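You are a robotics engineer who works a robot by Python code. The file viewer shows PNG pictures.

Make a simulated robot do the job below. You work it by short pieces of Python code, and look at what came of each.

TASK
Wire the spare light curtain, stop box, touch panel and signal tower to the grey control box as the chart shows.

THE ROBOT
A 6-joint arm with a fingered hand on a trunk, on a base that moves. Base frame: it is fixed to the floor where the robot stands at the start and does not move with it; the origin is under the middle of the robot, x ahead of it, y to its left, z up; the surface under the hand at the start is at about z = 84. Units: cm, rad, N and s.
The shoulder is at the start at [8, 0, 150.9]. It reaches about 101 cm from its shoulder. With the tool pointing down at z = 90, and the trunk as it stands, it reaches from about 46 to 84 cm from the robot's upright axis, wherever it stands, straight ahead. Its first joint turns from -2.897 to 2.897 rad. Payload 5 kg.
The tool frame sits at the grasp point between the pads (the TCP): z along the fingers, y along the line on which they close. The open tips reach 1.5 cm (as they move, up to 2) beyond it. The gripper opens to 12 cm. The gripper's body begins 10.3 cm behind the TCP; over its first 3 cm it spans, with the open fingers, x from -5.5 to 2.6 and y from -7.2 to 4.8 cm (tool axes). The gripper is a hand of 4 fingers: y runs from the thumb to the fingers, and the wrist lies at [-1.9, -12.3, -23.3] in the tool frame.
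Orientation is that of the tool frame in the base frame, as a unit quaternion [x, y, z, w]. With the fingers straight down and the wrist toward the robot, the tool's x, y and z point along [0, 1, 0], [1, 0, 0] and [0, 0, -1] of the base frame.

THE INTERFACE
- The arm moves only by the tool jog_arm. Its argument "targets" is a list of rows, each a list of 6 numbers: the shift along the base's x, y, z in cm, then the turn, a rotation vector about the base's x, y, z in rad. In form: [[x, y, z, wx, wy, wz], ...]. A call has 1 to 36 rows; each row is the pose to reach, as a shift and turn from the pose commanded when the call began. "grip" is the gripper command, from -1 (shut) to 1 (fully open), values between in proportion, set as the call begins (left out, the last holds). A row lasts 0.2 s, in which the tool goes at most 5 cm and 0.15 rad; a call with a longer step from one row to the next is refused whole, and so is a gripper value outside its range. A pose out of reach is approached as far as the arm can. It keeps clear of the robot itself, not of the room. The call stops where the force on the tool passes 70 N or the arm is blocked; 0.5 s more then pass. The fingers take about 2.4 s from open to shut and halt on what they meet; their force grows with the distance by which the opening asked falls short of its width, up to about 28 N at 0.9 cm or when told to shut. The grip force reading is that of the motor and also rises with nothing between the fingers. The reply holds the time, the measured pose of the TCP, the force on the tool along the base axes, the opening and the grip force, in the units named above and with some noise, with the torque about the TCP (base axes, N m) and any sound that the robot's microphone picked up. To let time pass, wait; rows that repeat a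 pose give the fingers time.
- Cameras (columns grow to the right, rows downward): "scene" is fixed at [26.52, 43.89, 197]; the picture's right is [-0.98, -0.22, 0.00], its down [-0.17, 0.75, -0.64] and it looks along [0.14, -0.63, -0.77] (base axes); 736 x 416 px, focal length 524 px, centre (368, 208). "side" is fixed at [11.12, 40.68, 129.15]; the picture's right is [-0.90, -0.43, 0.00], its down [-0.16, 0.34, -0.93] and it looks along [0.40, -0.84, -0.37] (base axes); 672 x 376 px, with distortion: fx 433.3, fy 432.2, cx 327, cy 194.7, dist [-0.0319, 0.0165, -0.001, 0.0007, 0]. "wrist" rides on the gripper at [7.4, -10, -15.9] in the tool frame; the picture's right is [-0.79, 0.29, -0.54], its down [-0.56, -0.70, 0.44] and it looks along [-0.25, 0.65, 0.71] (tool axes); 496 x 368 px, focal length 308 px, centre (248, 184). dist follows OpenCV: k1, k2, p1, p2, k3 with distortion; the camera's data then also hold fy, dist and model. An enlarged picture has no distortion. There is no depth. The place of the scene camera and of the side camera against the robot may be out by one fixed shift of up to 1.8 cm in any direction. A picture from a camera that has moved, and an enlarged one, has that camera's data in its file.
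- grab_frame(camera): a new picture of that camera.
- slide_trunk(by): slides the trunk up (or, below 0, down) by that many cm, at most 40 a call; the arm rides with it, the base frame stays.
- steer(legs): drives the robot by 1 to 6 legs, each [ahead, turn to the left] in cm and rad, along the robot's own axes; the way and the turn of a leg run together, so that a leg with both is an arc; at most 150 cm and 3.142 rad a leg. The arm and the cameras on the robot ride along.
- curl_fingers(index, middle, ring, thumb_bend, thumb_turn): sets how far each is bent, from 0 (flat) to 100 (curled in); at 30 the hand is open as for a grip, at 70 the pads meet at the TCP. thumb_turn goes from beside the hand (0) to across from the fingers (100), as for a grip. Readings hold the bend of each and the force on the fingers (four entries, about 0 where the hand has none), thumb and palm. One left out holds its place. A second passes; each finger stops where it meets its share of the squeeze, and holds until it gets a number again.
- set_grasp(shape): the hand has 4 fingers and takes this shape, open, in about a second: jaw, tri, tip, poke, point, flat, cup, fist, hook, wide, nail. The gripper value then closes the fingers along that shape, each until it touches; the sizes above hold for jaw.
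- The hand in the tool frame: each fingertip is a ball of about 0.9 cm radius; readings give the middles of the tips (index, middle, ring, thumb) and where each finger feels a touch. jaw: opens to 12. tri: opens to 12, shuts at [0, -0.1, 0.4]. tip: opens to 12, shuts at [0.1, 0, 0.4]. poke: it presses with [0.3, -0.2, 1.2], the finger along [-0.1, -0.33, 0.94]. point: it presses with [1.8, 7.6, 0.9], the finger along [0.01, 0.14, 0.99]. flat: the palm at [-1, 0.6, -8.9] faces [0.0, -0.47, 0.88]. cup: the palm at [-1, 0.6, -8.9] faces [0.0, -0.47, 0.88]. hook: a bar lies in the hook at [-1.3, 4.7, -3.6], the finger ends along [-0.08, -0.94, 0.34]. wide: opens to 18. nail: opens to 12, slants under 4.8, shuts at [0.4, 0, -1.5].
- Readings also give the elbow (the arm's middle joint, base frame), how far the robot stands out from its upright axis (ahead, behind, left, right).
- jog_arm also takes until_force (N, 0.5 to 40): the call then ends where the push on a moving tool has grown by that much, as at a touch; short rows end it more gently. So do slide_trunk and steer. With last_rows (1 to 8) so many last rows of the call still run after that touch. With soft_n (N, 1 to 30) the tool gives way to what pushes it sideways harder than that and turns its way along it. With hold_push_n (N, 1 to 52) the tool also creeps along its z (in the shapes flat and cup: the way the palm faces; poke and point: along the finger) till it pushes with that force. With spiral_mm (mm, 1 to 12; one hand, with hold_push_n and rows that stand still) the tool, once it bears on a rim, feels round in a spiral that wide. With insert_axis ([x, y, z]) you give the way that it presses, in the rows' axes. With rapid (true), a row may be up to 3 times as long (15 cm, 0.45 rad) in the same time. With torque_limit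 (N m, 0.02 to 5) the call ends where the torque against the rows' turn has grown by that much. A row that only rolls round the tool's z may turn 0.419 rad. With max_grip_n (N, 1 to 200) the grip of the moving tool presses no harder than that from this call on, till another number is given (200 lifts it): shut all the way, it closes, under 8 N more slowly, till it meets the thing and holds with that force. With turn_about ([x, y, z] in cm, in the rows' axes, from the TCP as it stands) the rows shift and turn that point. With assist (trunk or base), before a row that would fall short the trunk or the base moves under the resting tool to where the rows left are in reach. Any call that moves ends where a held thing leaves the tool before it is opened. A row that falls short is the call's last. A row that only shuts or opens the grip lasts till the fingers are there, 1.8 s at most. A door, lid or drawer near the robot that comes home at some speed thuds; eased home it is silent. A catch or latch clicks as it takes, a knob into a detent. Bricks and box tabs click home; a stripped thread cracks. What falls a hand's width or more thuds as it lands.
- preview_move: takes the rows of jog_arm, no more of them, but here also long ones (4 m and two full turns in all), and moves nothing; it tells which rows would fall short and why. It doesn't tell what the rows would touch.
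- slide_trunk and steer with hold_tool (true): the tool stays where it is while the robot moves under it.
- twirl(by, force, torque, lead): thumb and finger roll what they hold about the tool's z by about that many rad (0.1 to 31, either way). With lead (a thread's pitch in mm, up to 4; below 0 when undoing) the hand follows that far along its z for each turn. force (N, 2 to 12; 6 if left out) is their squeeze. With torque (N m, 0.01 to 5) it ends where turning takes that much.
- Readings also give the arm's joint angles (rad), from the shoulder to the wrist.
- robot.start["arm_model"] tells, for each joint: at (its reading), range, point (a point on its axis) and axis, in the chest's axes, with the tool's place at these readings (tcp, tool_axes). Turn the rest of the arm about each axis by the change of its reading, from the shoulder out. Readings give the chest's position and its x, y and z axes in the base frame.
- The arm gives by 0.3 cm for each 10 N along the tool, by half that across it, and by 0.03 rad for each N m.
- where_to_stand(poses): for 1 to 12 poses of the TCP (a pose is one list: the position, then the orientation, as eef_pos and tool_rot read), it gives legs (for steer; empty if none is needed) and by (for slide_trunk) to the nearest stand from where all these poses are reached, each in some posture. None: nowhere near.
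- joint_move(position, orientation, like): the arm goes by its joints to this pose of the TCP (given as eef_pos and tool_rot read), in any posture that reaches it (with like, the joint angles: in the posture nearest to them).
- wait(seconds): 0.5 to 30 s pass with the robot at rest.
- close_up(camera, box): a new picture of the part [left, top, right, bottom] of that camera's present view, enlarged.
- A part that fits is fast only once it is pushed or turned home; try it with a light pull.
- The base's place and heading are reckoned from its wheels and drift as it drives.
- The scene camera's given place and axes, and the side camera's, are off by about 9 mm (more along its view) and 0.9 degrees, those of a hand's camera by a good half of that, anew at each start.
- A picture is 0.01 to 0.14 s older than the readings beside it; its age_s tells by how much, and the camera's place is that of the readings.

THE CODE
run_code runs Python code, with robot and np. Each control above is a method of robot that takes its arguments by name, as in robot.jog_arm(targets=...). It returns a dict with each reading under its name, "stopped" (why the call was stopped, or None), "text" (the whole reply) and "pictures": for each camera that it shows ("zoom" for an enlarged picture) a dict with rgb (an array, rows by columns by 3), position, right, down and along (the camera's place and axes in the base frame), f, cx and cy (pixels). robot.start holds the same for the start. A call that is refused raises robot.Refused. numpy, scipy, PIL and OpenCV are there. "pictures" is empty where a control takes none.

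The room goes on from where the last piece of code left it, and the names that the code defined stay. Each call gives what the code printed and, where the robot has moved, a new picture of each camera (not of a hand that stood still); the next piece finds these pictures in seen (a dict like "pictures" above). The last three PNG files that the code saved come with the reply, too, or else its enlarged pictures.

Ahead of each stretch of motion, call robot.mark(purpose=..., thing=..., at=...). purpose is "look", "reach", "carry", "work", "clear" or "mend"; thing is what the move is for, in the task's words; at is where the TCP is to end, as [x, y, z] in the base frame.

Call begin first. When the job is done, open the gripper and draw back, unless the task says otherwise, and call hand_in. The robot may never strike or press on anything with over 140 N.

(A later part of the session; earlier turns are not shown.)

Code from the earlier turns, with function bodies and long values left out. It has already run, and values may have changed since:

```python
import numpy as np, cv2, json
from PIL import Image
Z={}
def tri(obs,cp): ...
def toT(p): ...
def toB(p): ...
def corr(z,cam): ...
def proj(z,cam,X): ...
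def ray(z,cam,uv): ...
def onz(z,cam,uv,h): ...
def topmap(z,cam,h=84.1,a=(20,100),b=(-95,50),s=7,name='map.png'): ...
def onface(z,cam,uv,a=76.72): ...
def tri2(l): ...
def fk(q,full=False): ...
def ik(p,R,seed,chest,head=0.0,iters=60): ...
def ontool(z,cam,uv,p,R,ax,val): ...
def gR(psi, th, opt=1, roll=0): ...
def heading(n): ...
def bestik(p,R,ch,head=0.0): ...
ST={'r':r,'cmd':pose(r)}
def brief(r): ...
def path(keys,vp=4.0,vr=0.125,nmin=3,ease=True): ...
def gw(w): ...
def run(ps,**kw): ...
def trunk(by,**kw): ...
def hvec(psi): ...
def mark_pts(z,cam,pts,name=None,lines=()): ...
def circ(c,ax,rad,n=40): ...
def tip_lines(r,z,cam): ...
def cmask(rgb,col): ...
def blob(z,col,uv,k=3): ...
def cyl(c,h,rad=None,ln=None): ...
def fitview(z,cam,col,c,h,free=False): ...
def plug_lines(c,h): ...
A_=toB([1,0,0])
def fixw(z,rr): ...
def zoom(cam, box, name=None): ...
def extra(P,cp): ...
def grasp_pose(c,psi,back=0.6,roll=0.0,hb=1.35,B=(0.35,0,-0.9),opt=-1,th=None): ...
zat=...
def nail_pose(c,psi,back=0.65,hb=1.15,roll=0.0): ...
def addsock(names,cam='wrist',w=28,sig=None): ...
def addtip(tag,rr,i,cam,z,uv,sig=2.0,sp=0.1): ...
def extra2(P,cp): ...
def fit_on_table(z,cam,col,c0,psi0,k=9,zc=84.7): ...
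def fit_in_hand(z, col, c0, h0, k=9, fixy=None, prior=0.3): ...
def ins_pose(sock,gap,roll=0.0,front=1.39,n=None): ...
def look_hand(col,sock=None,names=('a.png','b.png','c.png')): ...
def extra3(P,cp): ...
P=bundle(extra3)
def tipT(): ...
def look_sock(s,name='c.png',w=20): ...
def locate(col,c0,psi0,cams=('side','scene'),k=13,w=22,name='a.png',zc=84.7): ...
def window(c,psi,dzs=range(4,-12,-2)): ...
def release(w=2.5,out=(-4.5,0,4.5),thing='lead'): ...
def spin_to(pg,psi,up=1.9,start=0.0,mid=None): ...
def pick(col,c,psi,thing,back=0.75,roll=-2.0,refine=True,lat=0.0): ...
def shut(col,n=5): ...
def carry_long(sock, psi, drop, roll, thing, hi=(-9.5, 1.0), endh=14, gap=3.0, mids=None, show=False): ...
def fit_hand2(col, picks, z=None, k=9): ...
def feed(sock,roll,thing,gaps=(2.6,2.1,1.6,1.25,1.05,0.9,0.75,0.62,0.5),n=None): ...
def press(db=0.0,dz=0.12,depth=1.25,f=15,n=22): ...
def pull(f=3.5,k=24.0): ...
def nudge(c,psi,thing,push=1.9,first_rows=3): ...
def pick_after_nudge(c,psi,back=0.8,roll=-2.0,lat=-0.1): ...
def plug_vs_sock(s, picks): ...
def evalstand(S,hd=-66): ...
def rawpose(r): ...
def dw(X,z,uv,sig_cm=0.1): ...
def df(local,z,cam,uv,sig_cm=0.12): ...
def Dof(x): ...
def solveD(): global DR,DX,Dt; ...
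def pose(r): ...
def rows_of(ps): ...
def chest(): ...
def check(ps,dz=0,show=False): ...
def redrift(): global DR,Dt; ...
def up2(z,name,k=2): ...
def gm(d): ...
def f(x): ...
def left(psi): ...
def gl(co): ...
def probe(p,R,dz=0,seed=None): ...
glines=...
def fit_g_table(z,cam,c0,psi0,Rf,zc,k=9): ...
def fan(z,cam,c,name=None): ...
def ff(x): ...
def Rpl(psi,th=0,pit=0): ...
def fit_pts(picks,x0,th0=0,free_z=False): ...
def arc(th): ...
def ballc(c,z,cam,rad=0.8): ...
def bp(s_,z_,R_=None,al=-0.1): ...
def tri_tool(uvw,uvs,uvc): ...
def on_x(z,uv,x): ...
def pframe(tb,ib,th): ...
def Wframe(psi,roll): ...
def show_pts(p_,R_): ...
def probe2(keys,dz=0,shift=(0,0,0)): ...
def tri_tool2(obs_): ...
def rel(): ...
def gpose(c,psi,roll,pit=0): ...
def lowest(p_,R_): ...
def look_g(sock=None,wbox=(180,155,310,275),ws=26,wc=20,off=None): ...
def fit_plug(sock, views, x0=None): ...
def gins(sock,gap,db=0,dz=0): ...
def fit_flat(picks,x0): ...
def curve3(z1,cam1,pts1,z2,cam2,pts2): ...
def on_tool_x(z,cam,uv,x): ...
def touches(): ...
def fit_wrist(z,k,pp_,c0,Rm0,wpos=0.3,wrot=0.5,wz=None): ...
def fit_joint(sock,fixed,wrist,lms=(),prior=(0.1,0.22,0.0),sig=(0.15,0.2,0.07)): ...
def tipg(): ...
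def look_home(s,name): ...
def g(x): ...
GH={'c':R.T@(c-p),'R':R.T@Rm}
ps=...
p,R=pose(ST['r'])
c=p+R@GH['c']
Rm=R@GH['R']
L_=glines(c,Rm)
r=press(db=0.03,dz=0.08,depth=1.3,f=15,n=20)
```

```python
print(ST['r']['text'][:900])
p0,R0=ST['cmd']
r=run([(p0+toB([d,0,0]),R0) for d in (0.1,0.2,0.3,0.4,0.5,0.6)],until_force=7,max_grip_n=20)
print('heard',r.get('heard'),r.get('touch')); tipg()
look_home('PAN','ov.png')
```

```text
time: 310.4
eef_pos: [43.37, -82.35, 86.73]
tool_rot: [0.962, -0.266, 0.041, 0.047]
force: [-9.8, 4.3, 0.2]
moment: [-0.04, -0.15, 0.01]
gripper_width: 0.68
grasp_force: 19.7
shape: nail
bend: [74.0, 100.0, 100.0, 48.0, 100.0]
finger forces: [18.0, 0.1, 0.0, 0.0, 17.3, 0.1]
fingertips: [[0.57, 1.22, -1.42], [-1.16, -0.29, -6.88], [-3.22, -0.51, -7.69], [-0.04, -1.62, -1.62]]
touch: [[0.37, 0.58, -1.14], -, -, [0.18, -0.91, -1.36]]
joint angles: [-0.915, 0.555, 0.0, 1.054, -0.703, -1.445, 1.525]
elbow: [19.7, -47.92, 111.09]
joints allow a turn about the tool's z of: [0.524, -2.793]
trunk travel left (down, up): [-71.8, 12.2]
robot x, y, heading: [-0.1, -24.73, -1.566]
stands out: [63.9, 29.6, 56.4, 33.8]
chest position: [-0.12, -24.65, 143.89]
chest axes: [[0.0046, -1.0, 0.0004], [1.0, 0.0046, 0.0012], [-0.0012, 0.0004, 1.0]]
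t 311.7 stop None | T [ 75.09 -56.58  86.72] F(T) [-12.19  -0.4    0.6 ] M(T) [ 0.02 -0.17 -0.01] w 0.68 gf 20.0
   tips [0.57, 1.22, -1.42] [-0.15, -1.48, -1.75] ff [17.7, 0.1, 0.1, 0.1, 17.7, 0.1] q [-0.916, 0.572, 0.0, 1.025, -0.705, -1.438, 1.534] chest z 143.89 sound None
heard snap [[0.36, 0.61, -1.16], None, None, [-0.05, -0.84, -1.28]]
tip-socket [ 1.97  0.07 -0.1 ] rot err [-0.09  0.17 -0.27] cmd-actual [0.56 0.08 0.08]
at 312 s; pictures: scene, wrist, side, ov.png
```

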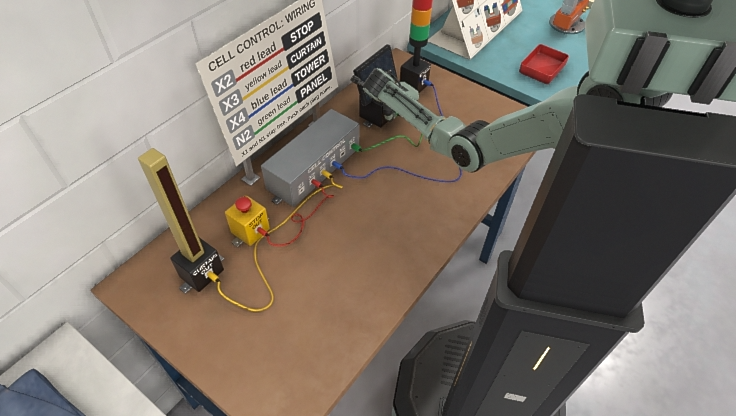

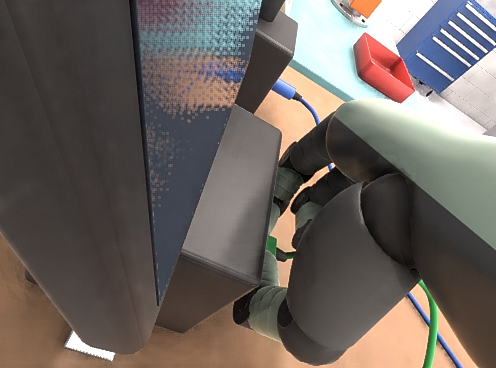

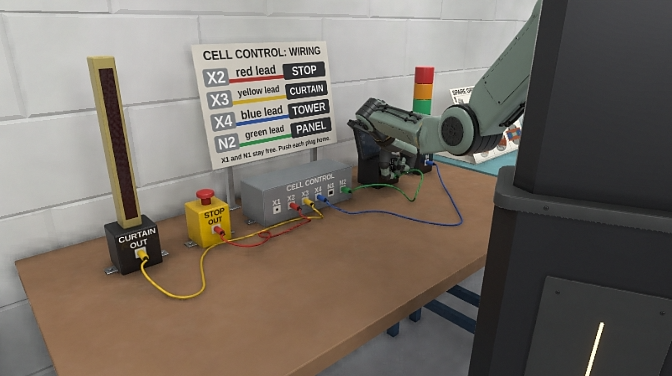

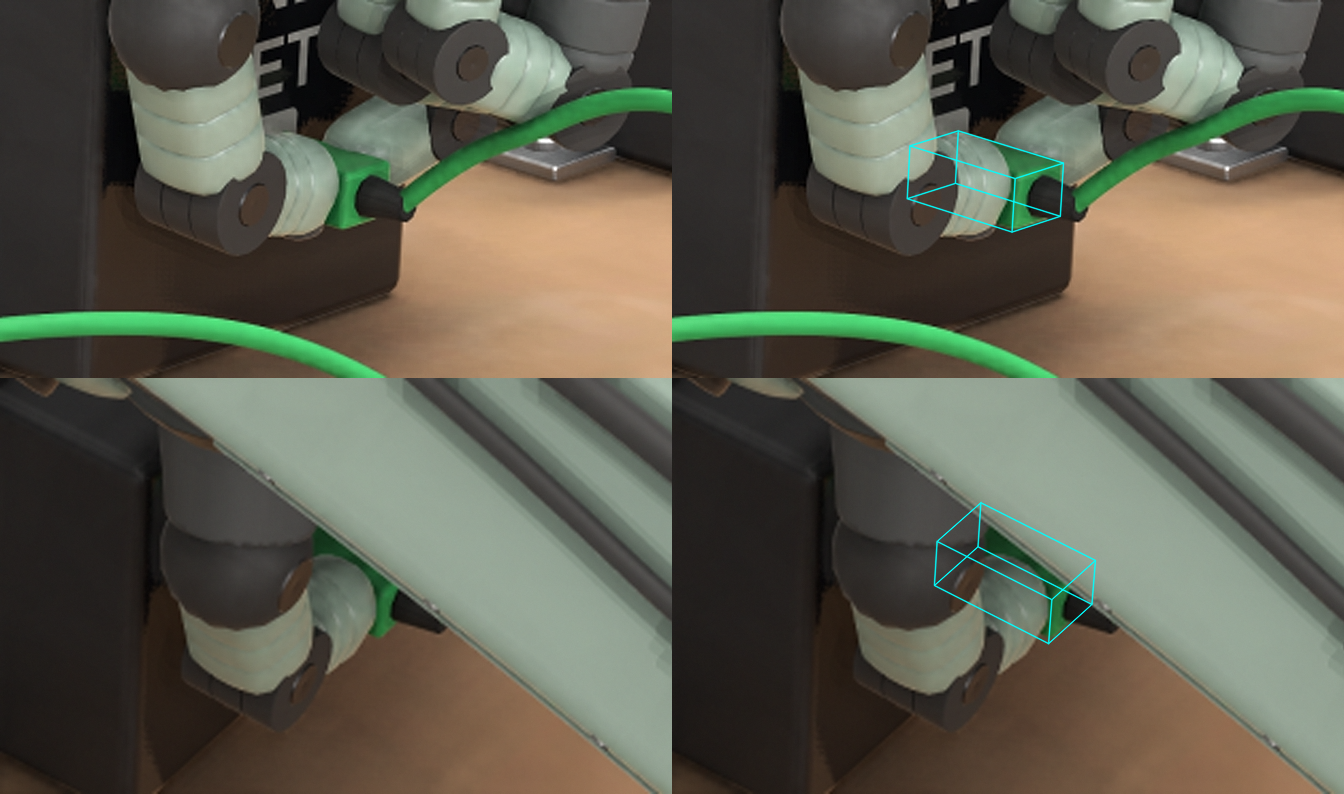

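```python
robot.mark(purpose='work',thing='light pull on the green plug in the touch panel',at=(ST['cmd'][0]-0.8*A_).tolist())
r=pull(f=7); tipg()
look_home('PAN','ov.png')
```

```text
t 312.8 stop None | T [ 74.9  -56.56  86.83] F(T) [ 1.39 -0.91  1.1 ] M(T) [0.   0.04 0.02] w 0.63 gf 12.0
   tips [0.52, 1.23, -1.34] [0.08, -1.65, -1.68] ff [14.7, 0.0, 0.0, 0.1, 13.9, 0.1] q [-0.916, 0.559, 0.0, 1.054, -0.703, -1.443, 1.524] chest z 143.88 sound None
mean None None
tip-socket [1.78 0.11 0.02] rot err [ 0.03  0.08 -0.04] cmd-actual [-0.05  0.06 -0.03]
at 313 s; pictures: scene, wrist, side, ov.png
```

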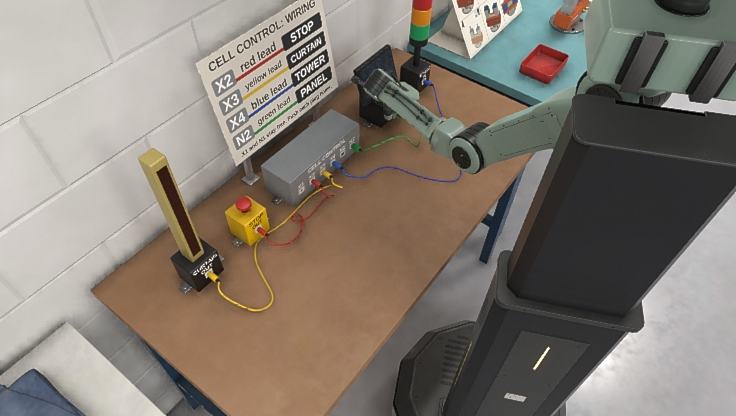

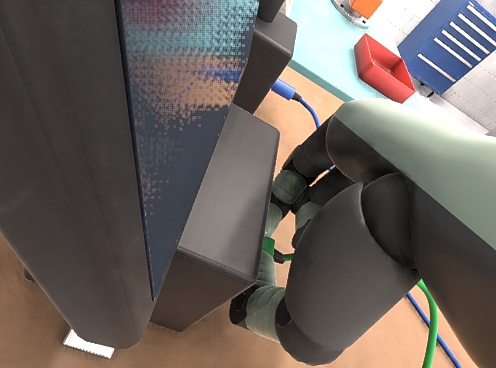

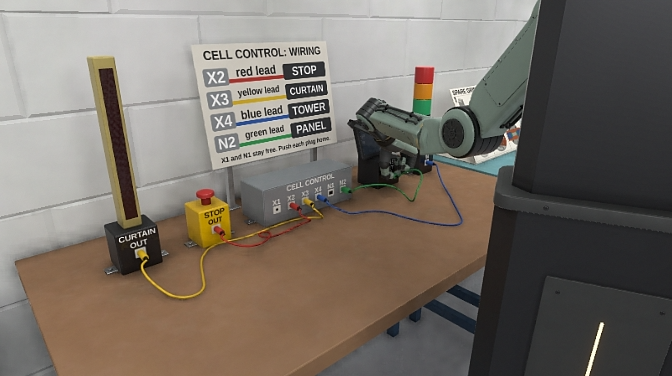

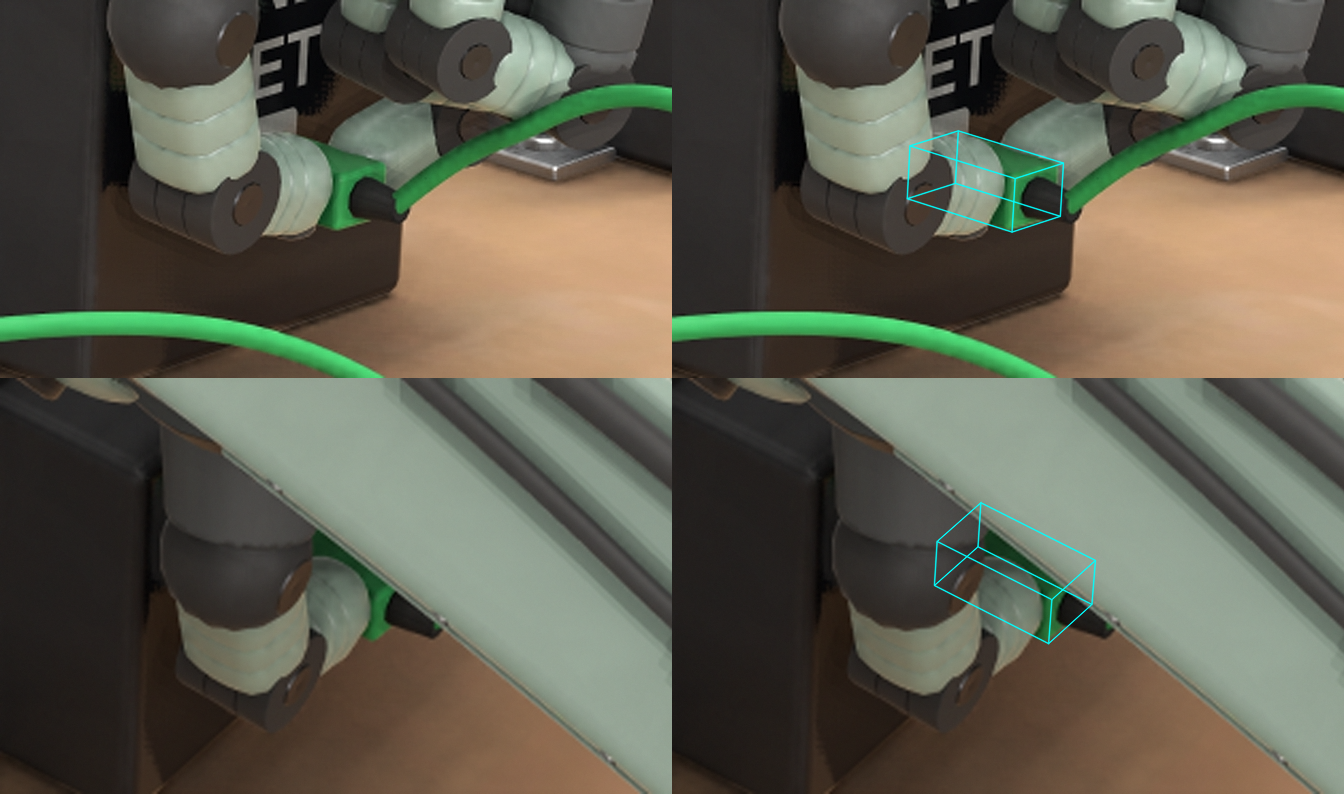

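```python
p0,R0=ST['cmd']
r=run([(p0+toB([-d,0,0]),R0) for d in (0.12,0.24,0.3,0.3)],max_grip_n=12); print(r.get('heard'), toT(r['mean force']) if 'mean force' in r else None); tipg()
look_home('PAN','ov.png')
```

```text
t 313.7 stop None | T [ 74.79 -56.54  86.88] F(T) [ 4.13 -0.68  0.1 ] M(T) [0.01 0.06 0.03] w 0.58 gf 11.6
   tips [0.52, 1.23, -1.34] [0.09, -1.71, -1.58] ff [14.4, 0.0, 0.0, 0.0, 14.5, 0.0] q [-0.915, 0.557, 0.0, 1.058, -0.702, -1.445, 1.522] chest z 143.88 sound None
None None
tip-socket [1.67 0.12 0.08] rot err [-0.17 -0.07 -0.16] cmd-actual [-0.24  0.05 -0.08]
at 314 s; pictures: scene, wrist, side, ov.png
```

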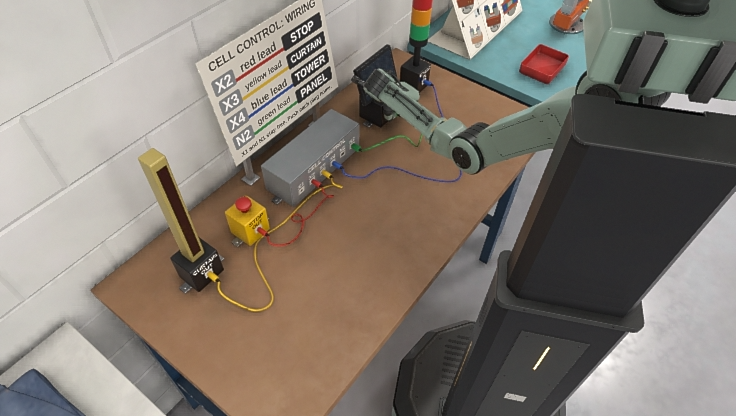

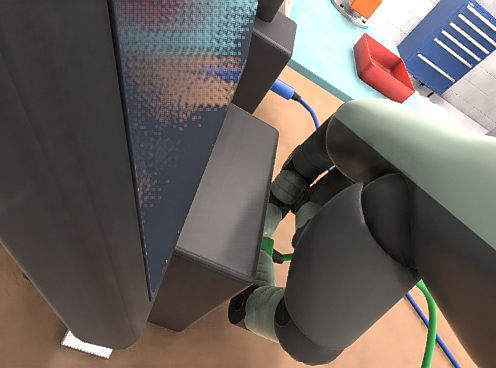

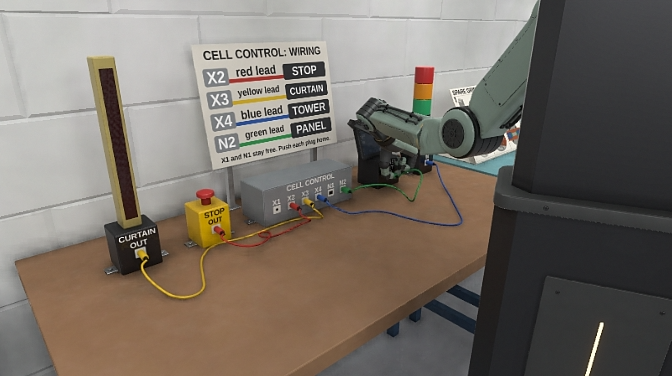

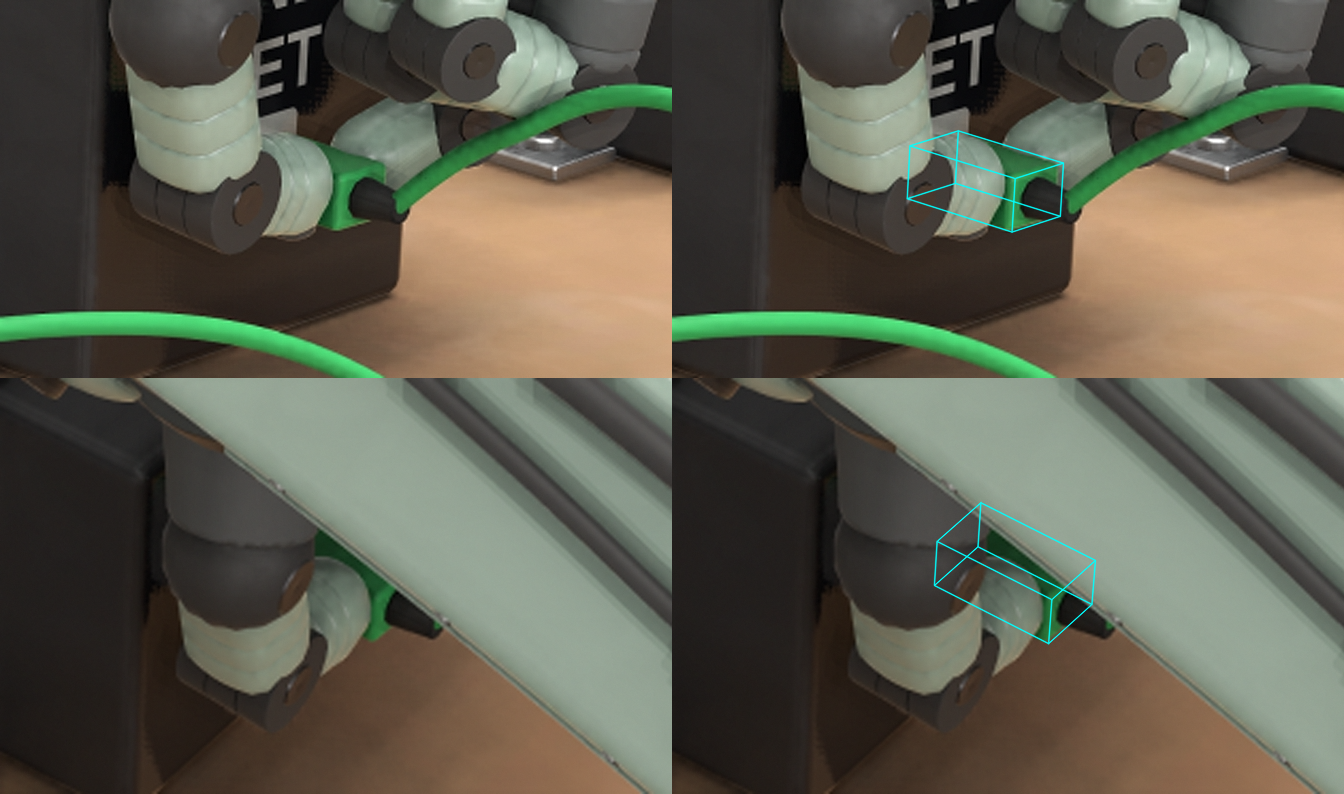

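```python
p0,R0=ST['cmd']
offs=[(0.1,0,0.02),(0.12,0,0.03),(0.1,0,0.08),(-0.1,0,0.5),(-0.6,0.05,1.6),(-1.6,0.2,3.1),(-3.2,0.4,5.2),(-5.2,0.6,7.4),(-6.6,0.7,8.8)]
ps=[(p0+toB(o),R0) for o in offs]; check(ps)
robot.mark(purpose='clear',thing='green lead plug in the touch panel',at=ps[-1][0].tolist())
r=run(ps,grip=gw(2.65),max_grip_n=5); print(r.get('heard'))
look_home('PAN','ov.png')
```

```text
rows 9 ik worst 0.0 q end [-0.9   0.4   0.    1.58 -0.7  -1.72  1.28] min [-0.92  0.4   0.    1.06 -0.7  -1.72  1.28] max [-0.9   0.55  0.    1.58 -0.7  -1.45  1.52]
t 316.0 stop None | T [ 68.03 -55.94  95.64] F(T) [-0.22  0.01 -0.3 ] M(T) [0.01 0.04 0.02] w 2.71 gf 0.0
   tips [0.45, 2.33, -1.52] [0.34, -2.32, -1.63] ff [0.1, 0.0, 0.0, 0.0, 0.0, 0.1] q [-0.899, 0.4, 0.0, 1.576, -0.7, -1.712, 1.278] chest z 143.88 sound None
None
at 316 s; pictures: scene, wrist, side, ov.png
```

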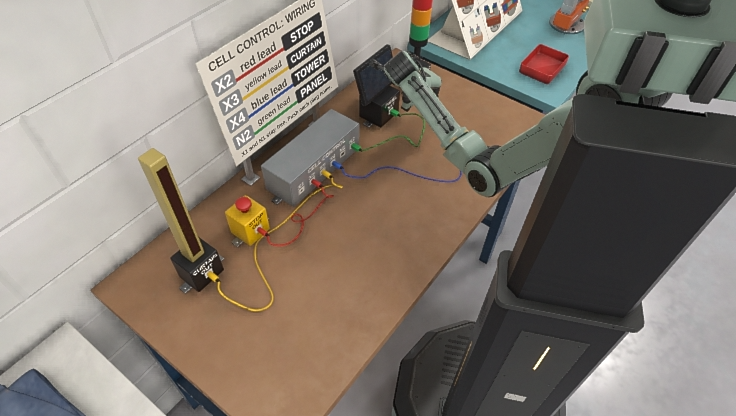

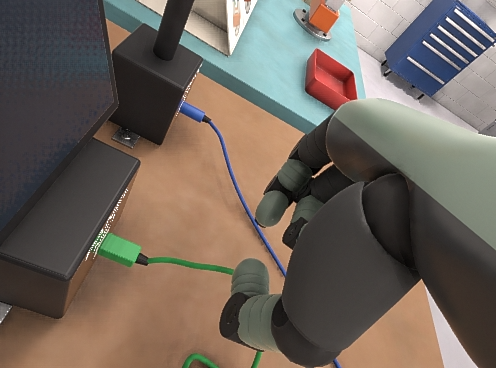

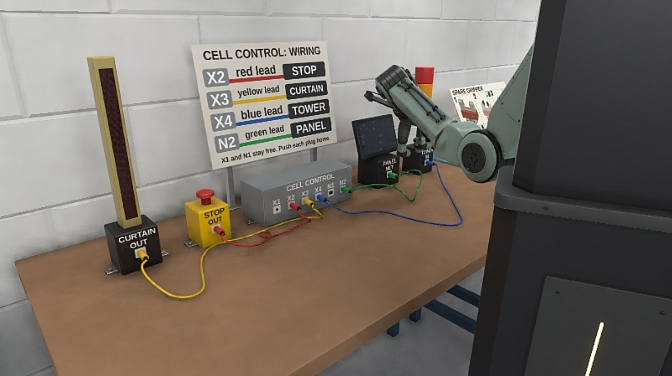

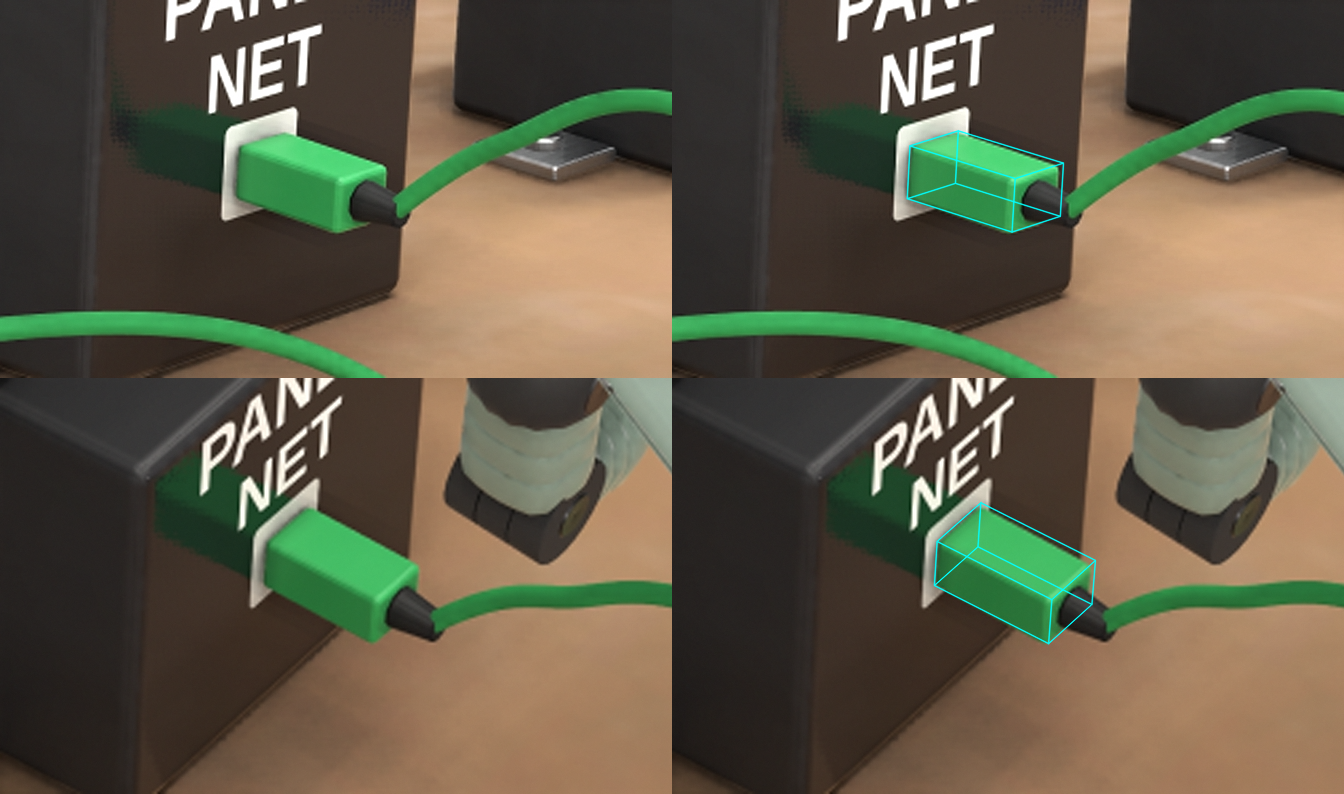

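```python
print({k:toT(v).round(1) for k,v in P.items()})
ims=[]
for s in ['CUR','STOP','X2','X3','X4','N2','PAN','TOW']:
    if s in P: ims.append(zat('side',P[s]-1.5*A_,24 if s in('CUR','STOP') else 18)['rgb'])
print(len(ims))
Image.fromarray(np.vstack([np.hstack(ims[0:2]),np.hstack(ims[2:4])])).save('f1.png')
Image.fromarray(np.vstack([np.hstack(ims[4:6]),np.hstack(ims[6:8])])).save('f2.png')
z=zoom('side',[170,35,470,260]); z2=zoom('scene',[150,80,480,320])
up2(z,'f3.png',2)
```

```text
{'CUR': array([76.6, 19.8, 88.1]), 'N1': array([ 76.7, -32. ,  88.1]), 'N2': array([ 76.7, -36.5,  88.1]), 'PAN': array([ 76.8, -56.3,  88.1]), 'STOP': array([76.7,  2.8, 88.1]), 'TOW': array([ 76.9, -75.3,  88.1]), 'X1': array([ 76.7, -14. ,  88.1]), 'X2': array([ 76.7, -18.5,  88.1]), 'X3': array([ 76.7, -23. ,  88.1]), 'X4': array([ 76.7, -27.5,  88.1]), 'bAb': array([ 48.9, -55.7,  84.8]), 'bAc': array([ 48.2, -58.2,  84.7]), 'bAt': array([ 47.5, -60.3,  84.7]), 'bBb': array([ 45.2, -54.5,  84.8]), 'bBc': array([ 44.5, -56.9,  84.7]), 'bBt': array([ 43.7, -59. ,  84.8]), 'bTFL': array([ 76.9, -10.5,  93.9]), 'bTFR': array([ 77. , -40.1,  93.8]), 'bTRL': array([ 87.5, -10.4,  93.9]), 'brF': array([79.2, 26.2, 84.5]), 'brR': array([81.4, 26.3, 84.5]), 'gAb': array([ 50.2, -23.9,  84.8]), 'gBb': array([ 46.8, -21.8,  84.8]), 'h1b': array([69.6, 19.8, 88.2]), 'h1f': array([73.3, 19.9, 88.1]), 'h1r': array([70.5, 19.8, 88.2]), 'h1t': array([74.3, 19.9, 88.1]), 'idx0': array([ 41.9, -43.9, 109.9]), 'idx1': array([59.9, -5.2, 88.3]), 'idx2': array([51.7, -1.4, 86.8]), 'rAb': array([45.1, 13.8, 84.8]), 'rAc': array([43.4, 12. , 84.7]), 'rAt': array([41.8, 10.4, 84.7]), 'rBb': array([42.4, 16.6, 84.7]), 'rBc': array([40.6, 14.9, 84.7]), 'rBt': array([38.9, 13.3, 84.8]), 'scr': array([80.3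, 25.3, 84.8]), 'thb0': array([ 29.7, -50.3, 109.9]), 'thb2': array([55.6, -2.9, 87. ]), 'yA2b': array([58.7,  2.2, 85.3]), 'yA2c': array([57.8, -0. , 84.8]), 'yA2t': array([56.4, -1.8, 84.7]), 'yAb': array([58.6, -2. , 84.7]), 'yAc': array([57.6, -4.1, 84.7]), 'yAt': array([56.7, -6.2, 84.7]), 'yBb': array([54.8, -0.3, 84.8]), 'yBc': array([53.9, -2.5, 84.7]), 'yBf': array([53.3, -3.8, 84.7]), 'yBt': array([53. , -4.6, 84.7]), 'X2a': array([ 76.7, -18.5,  88.2]), 'X4a': array([ 76.7, -27.5,  88.2]), 'TOWa': array([ 76.9, -75.3,  88.1])}
8
at 316 s; pictures: f1.png, f2.png, f3.png
```

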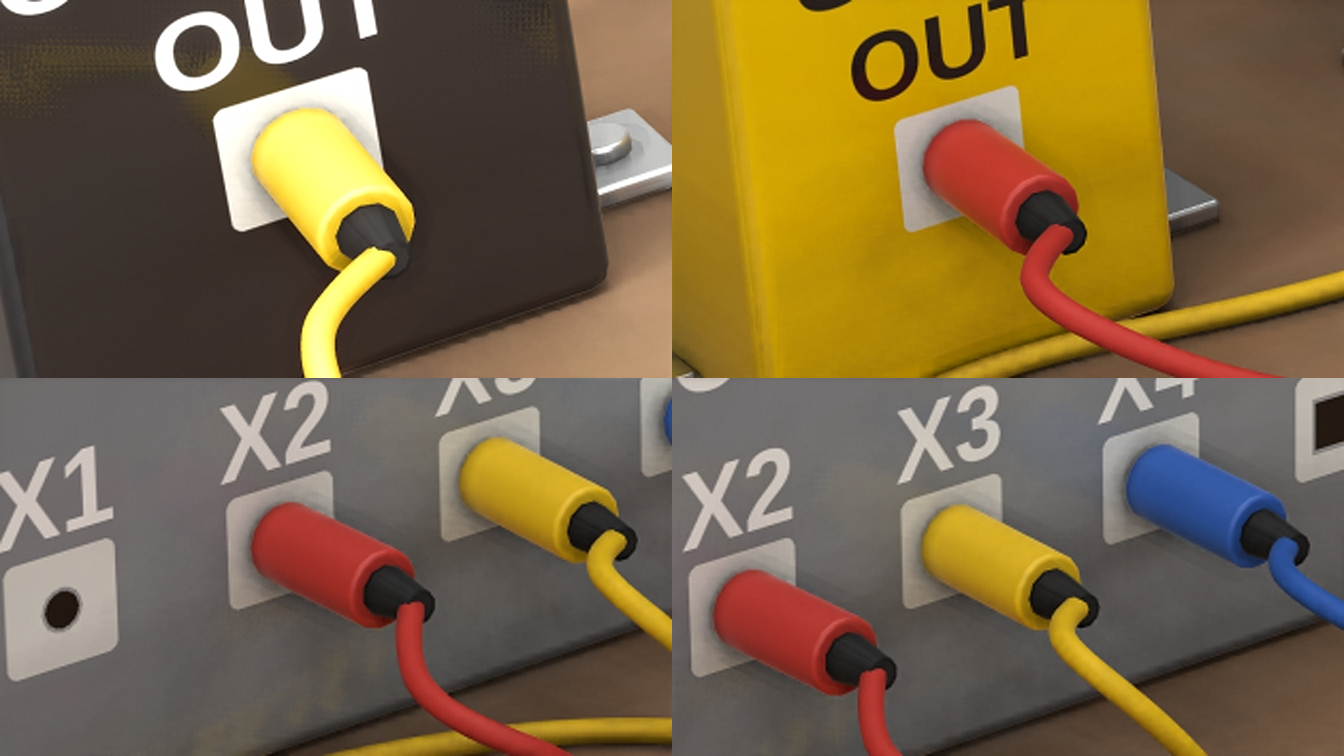

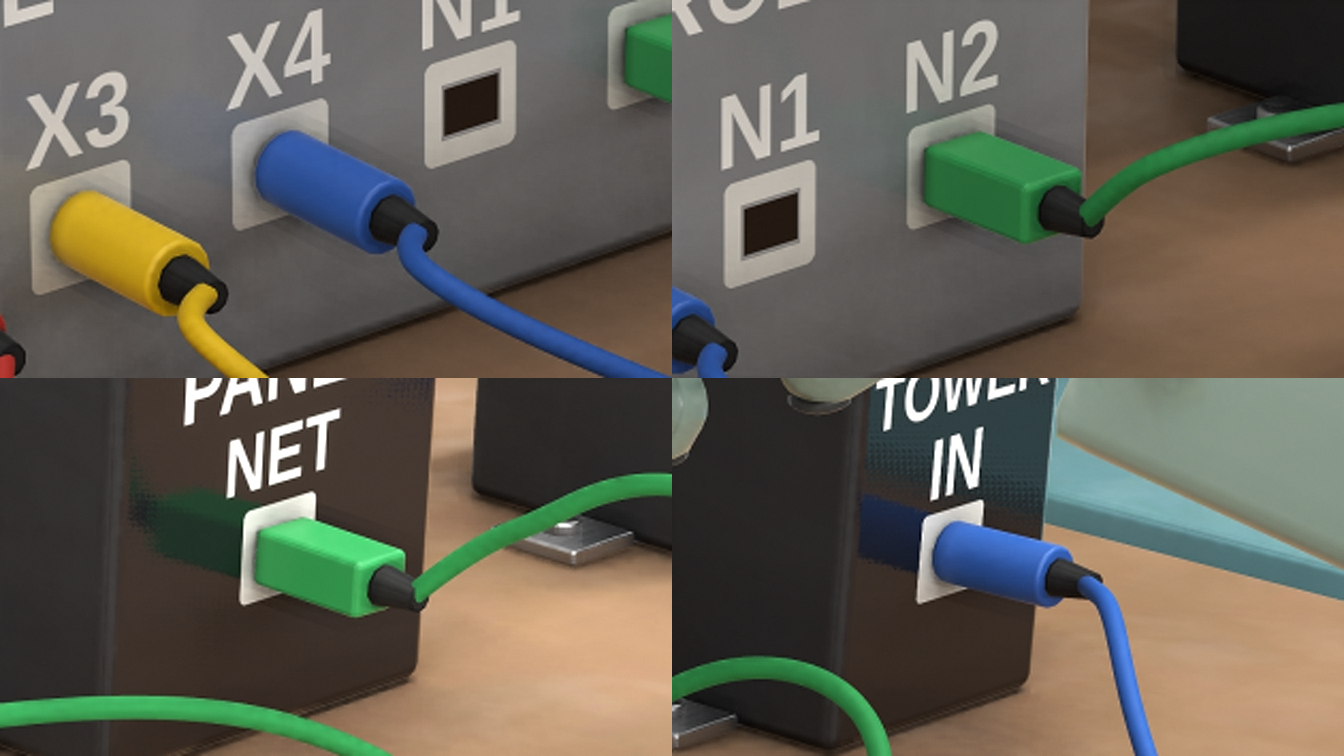

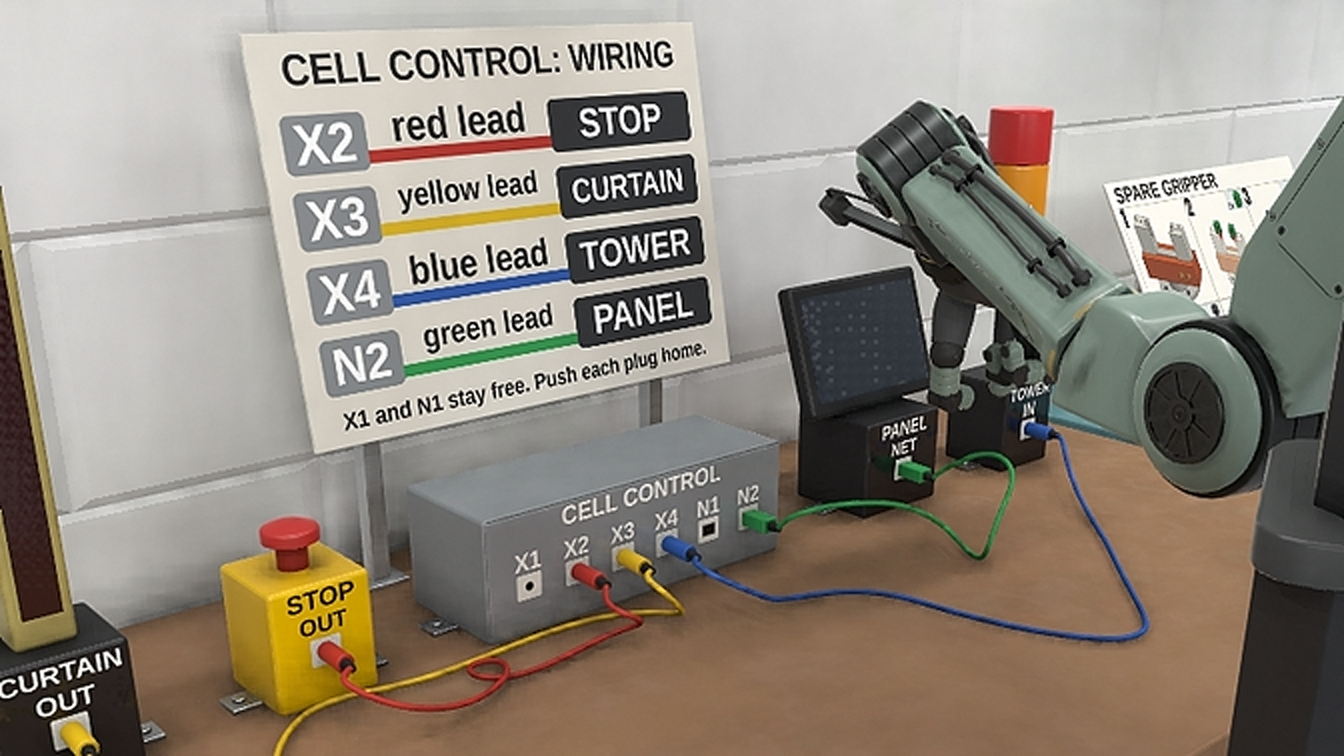

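```python
p0,R0=ST['cmd']
ps=path([(p0+toB([-10,1,11]),R0)],vp=3.0)
w=check(ps)
pv=robot.preview_move(targets=rows_of(ps)); print(pv['text'][:400])
if w<0.2:
    robot.mark(purpose='clear',thing='wired control box and devices',at=ps[-1][0].tolist())
    r=run(ps,grip=1.0); print(r.get('heard'))
```

```text
rows 7 ik worst 0.29 q end [-0.88  0.32  0.    2.08 -0.78 -2.01  0.97] min [-0.9   0.32  0.    1.61 -0.78 -2.01  0.97] max [-0.88  0.39  0.    2.08 -0.71 -1.74  1.26]
every row is in reach
fingertips at the last pose, as now bent (base frame): [[28.3, -75.7, 108.3], [28.2, -72.2, 111.9], [26.4, -70.6, 112.7], [30.6, -71.7, 108.1]]
at 316 s; pictures: scene, wrist, side
```

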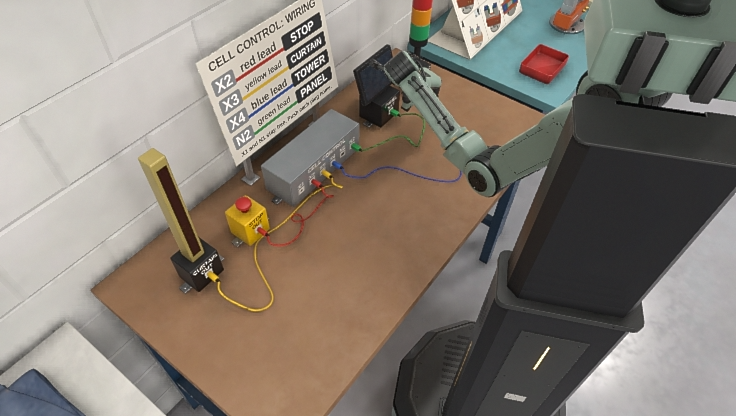

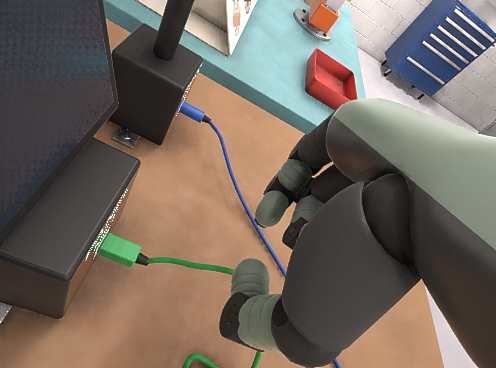

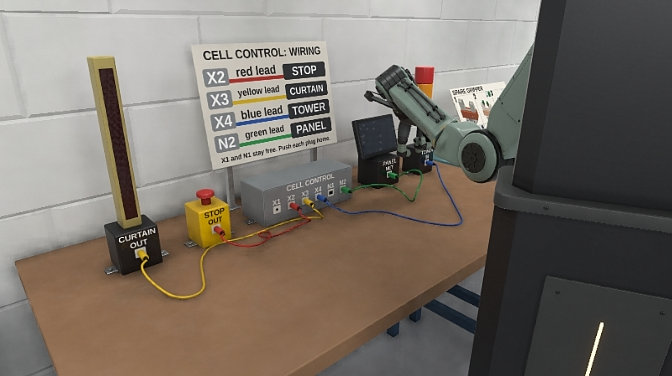

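```python
ps=path([(p0+toB([-8,1,9]),R0)],vp=2.2)
w=check(ps)
if w<0.2:
    robot.mark(purpose='clear',thing='wired control box and devices',at=ps[-1][0].tolist())
    r=run(ps,grip=1.0); print(r.get('heard'))
    z=zoom('side',[70,35,490,310]); up2(z,'f3.png',2)
```

```text
rows 8 ik worst 0.01 q end [-0.89  0.32  0.    1.99 -0.76 -1.96  1.04] min [-0.9   0.32  0.    1.6  -0.76 -1.96  1.04] max [-0.89  0.39  0.    1.99 -0.7  -1.73  1.27]
t 318.0 stop None | T [ 59.85 -55.   104.67] F(T) [-0.14  0.81  0.2 ] M(T) [-0.02 -0.03 -0.03] w 11.1 gf 0.1
   tips [0.01, 6.89, 0.29] [-0.04, -7.02, 0.18] ff [0.0, 0.0, 0.0, 0.0, 0.1, 0.0] q [-0.881, 0.318, 0.0, 2.0, -0.757, -1.958, 1.031] chest z 143.88 sound None
None
at 318 s; pictures: scene, wrist, side, f3.png
```

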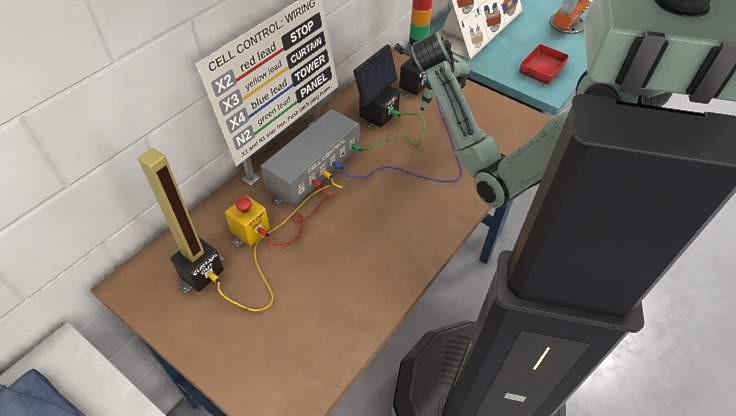

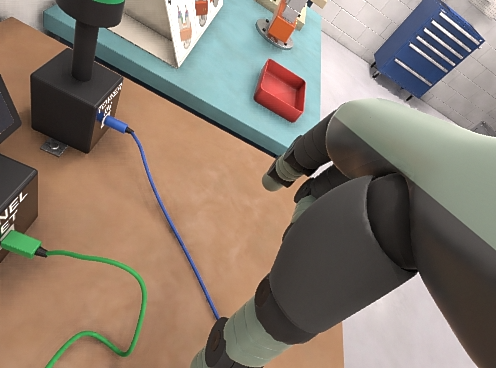

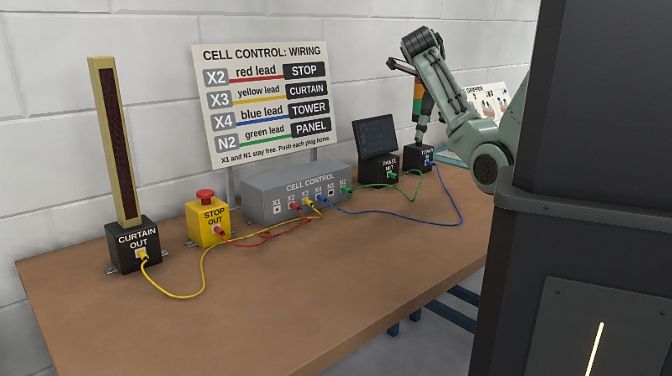

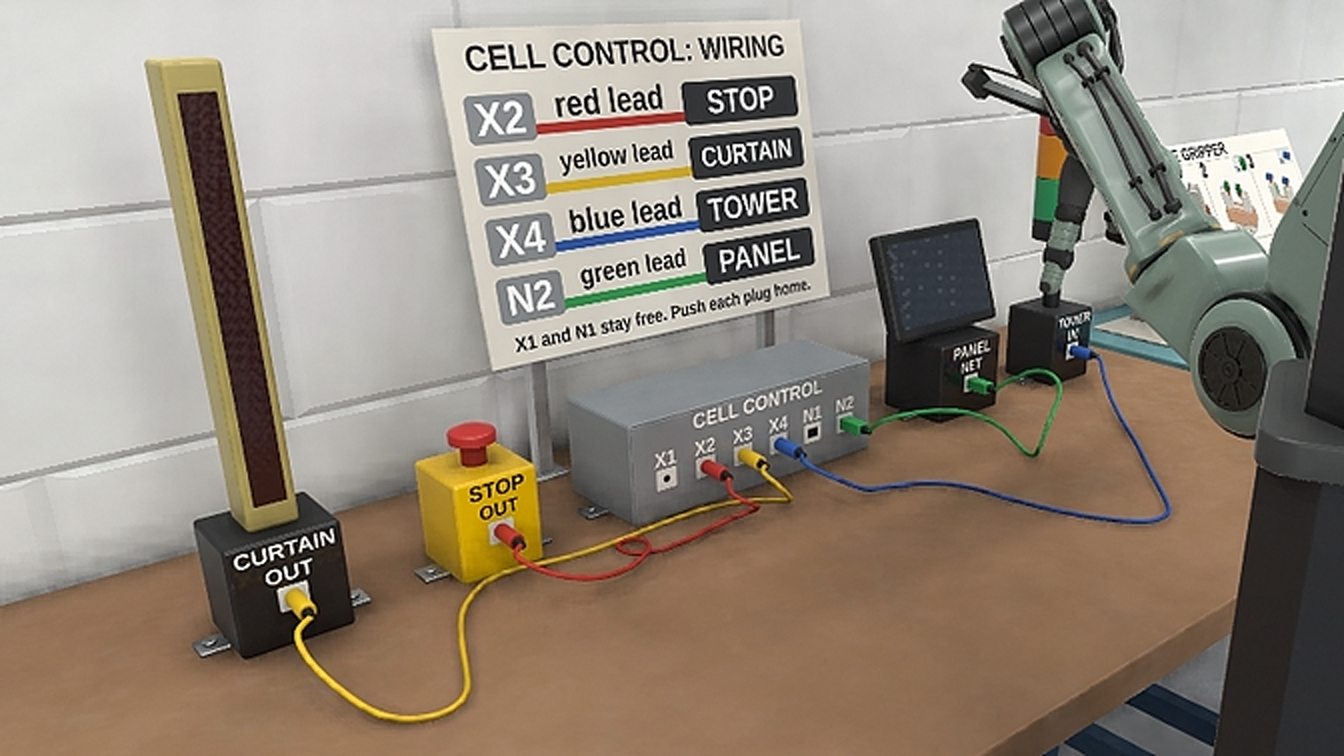

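Request:
hand_in()

```text
Handed in.
```

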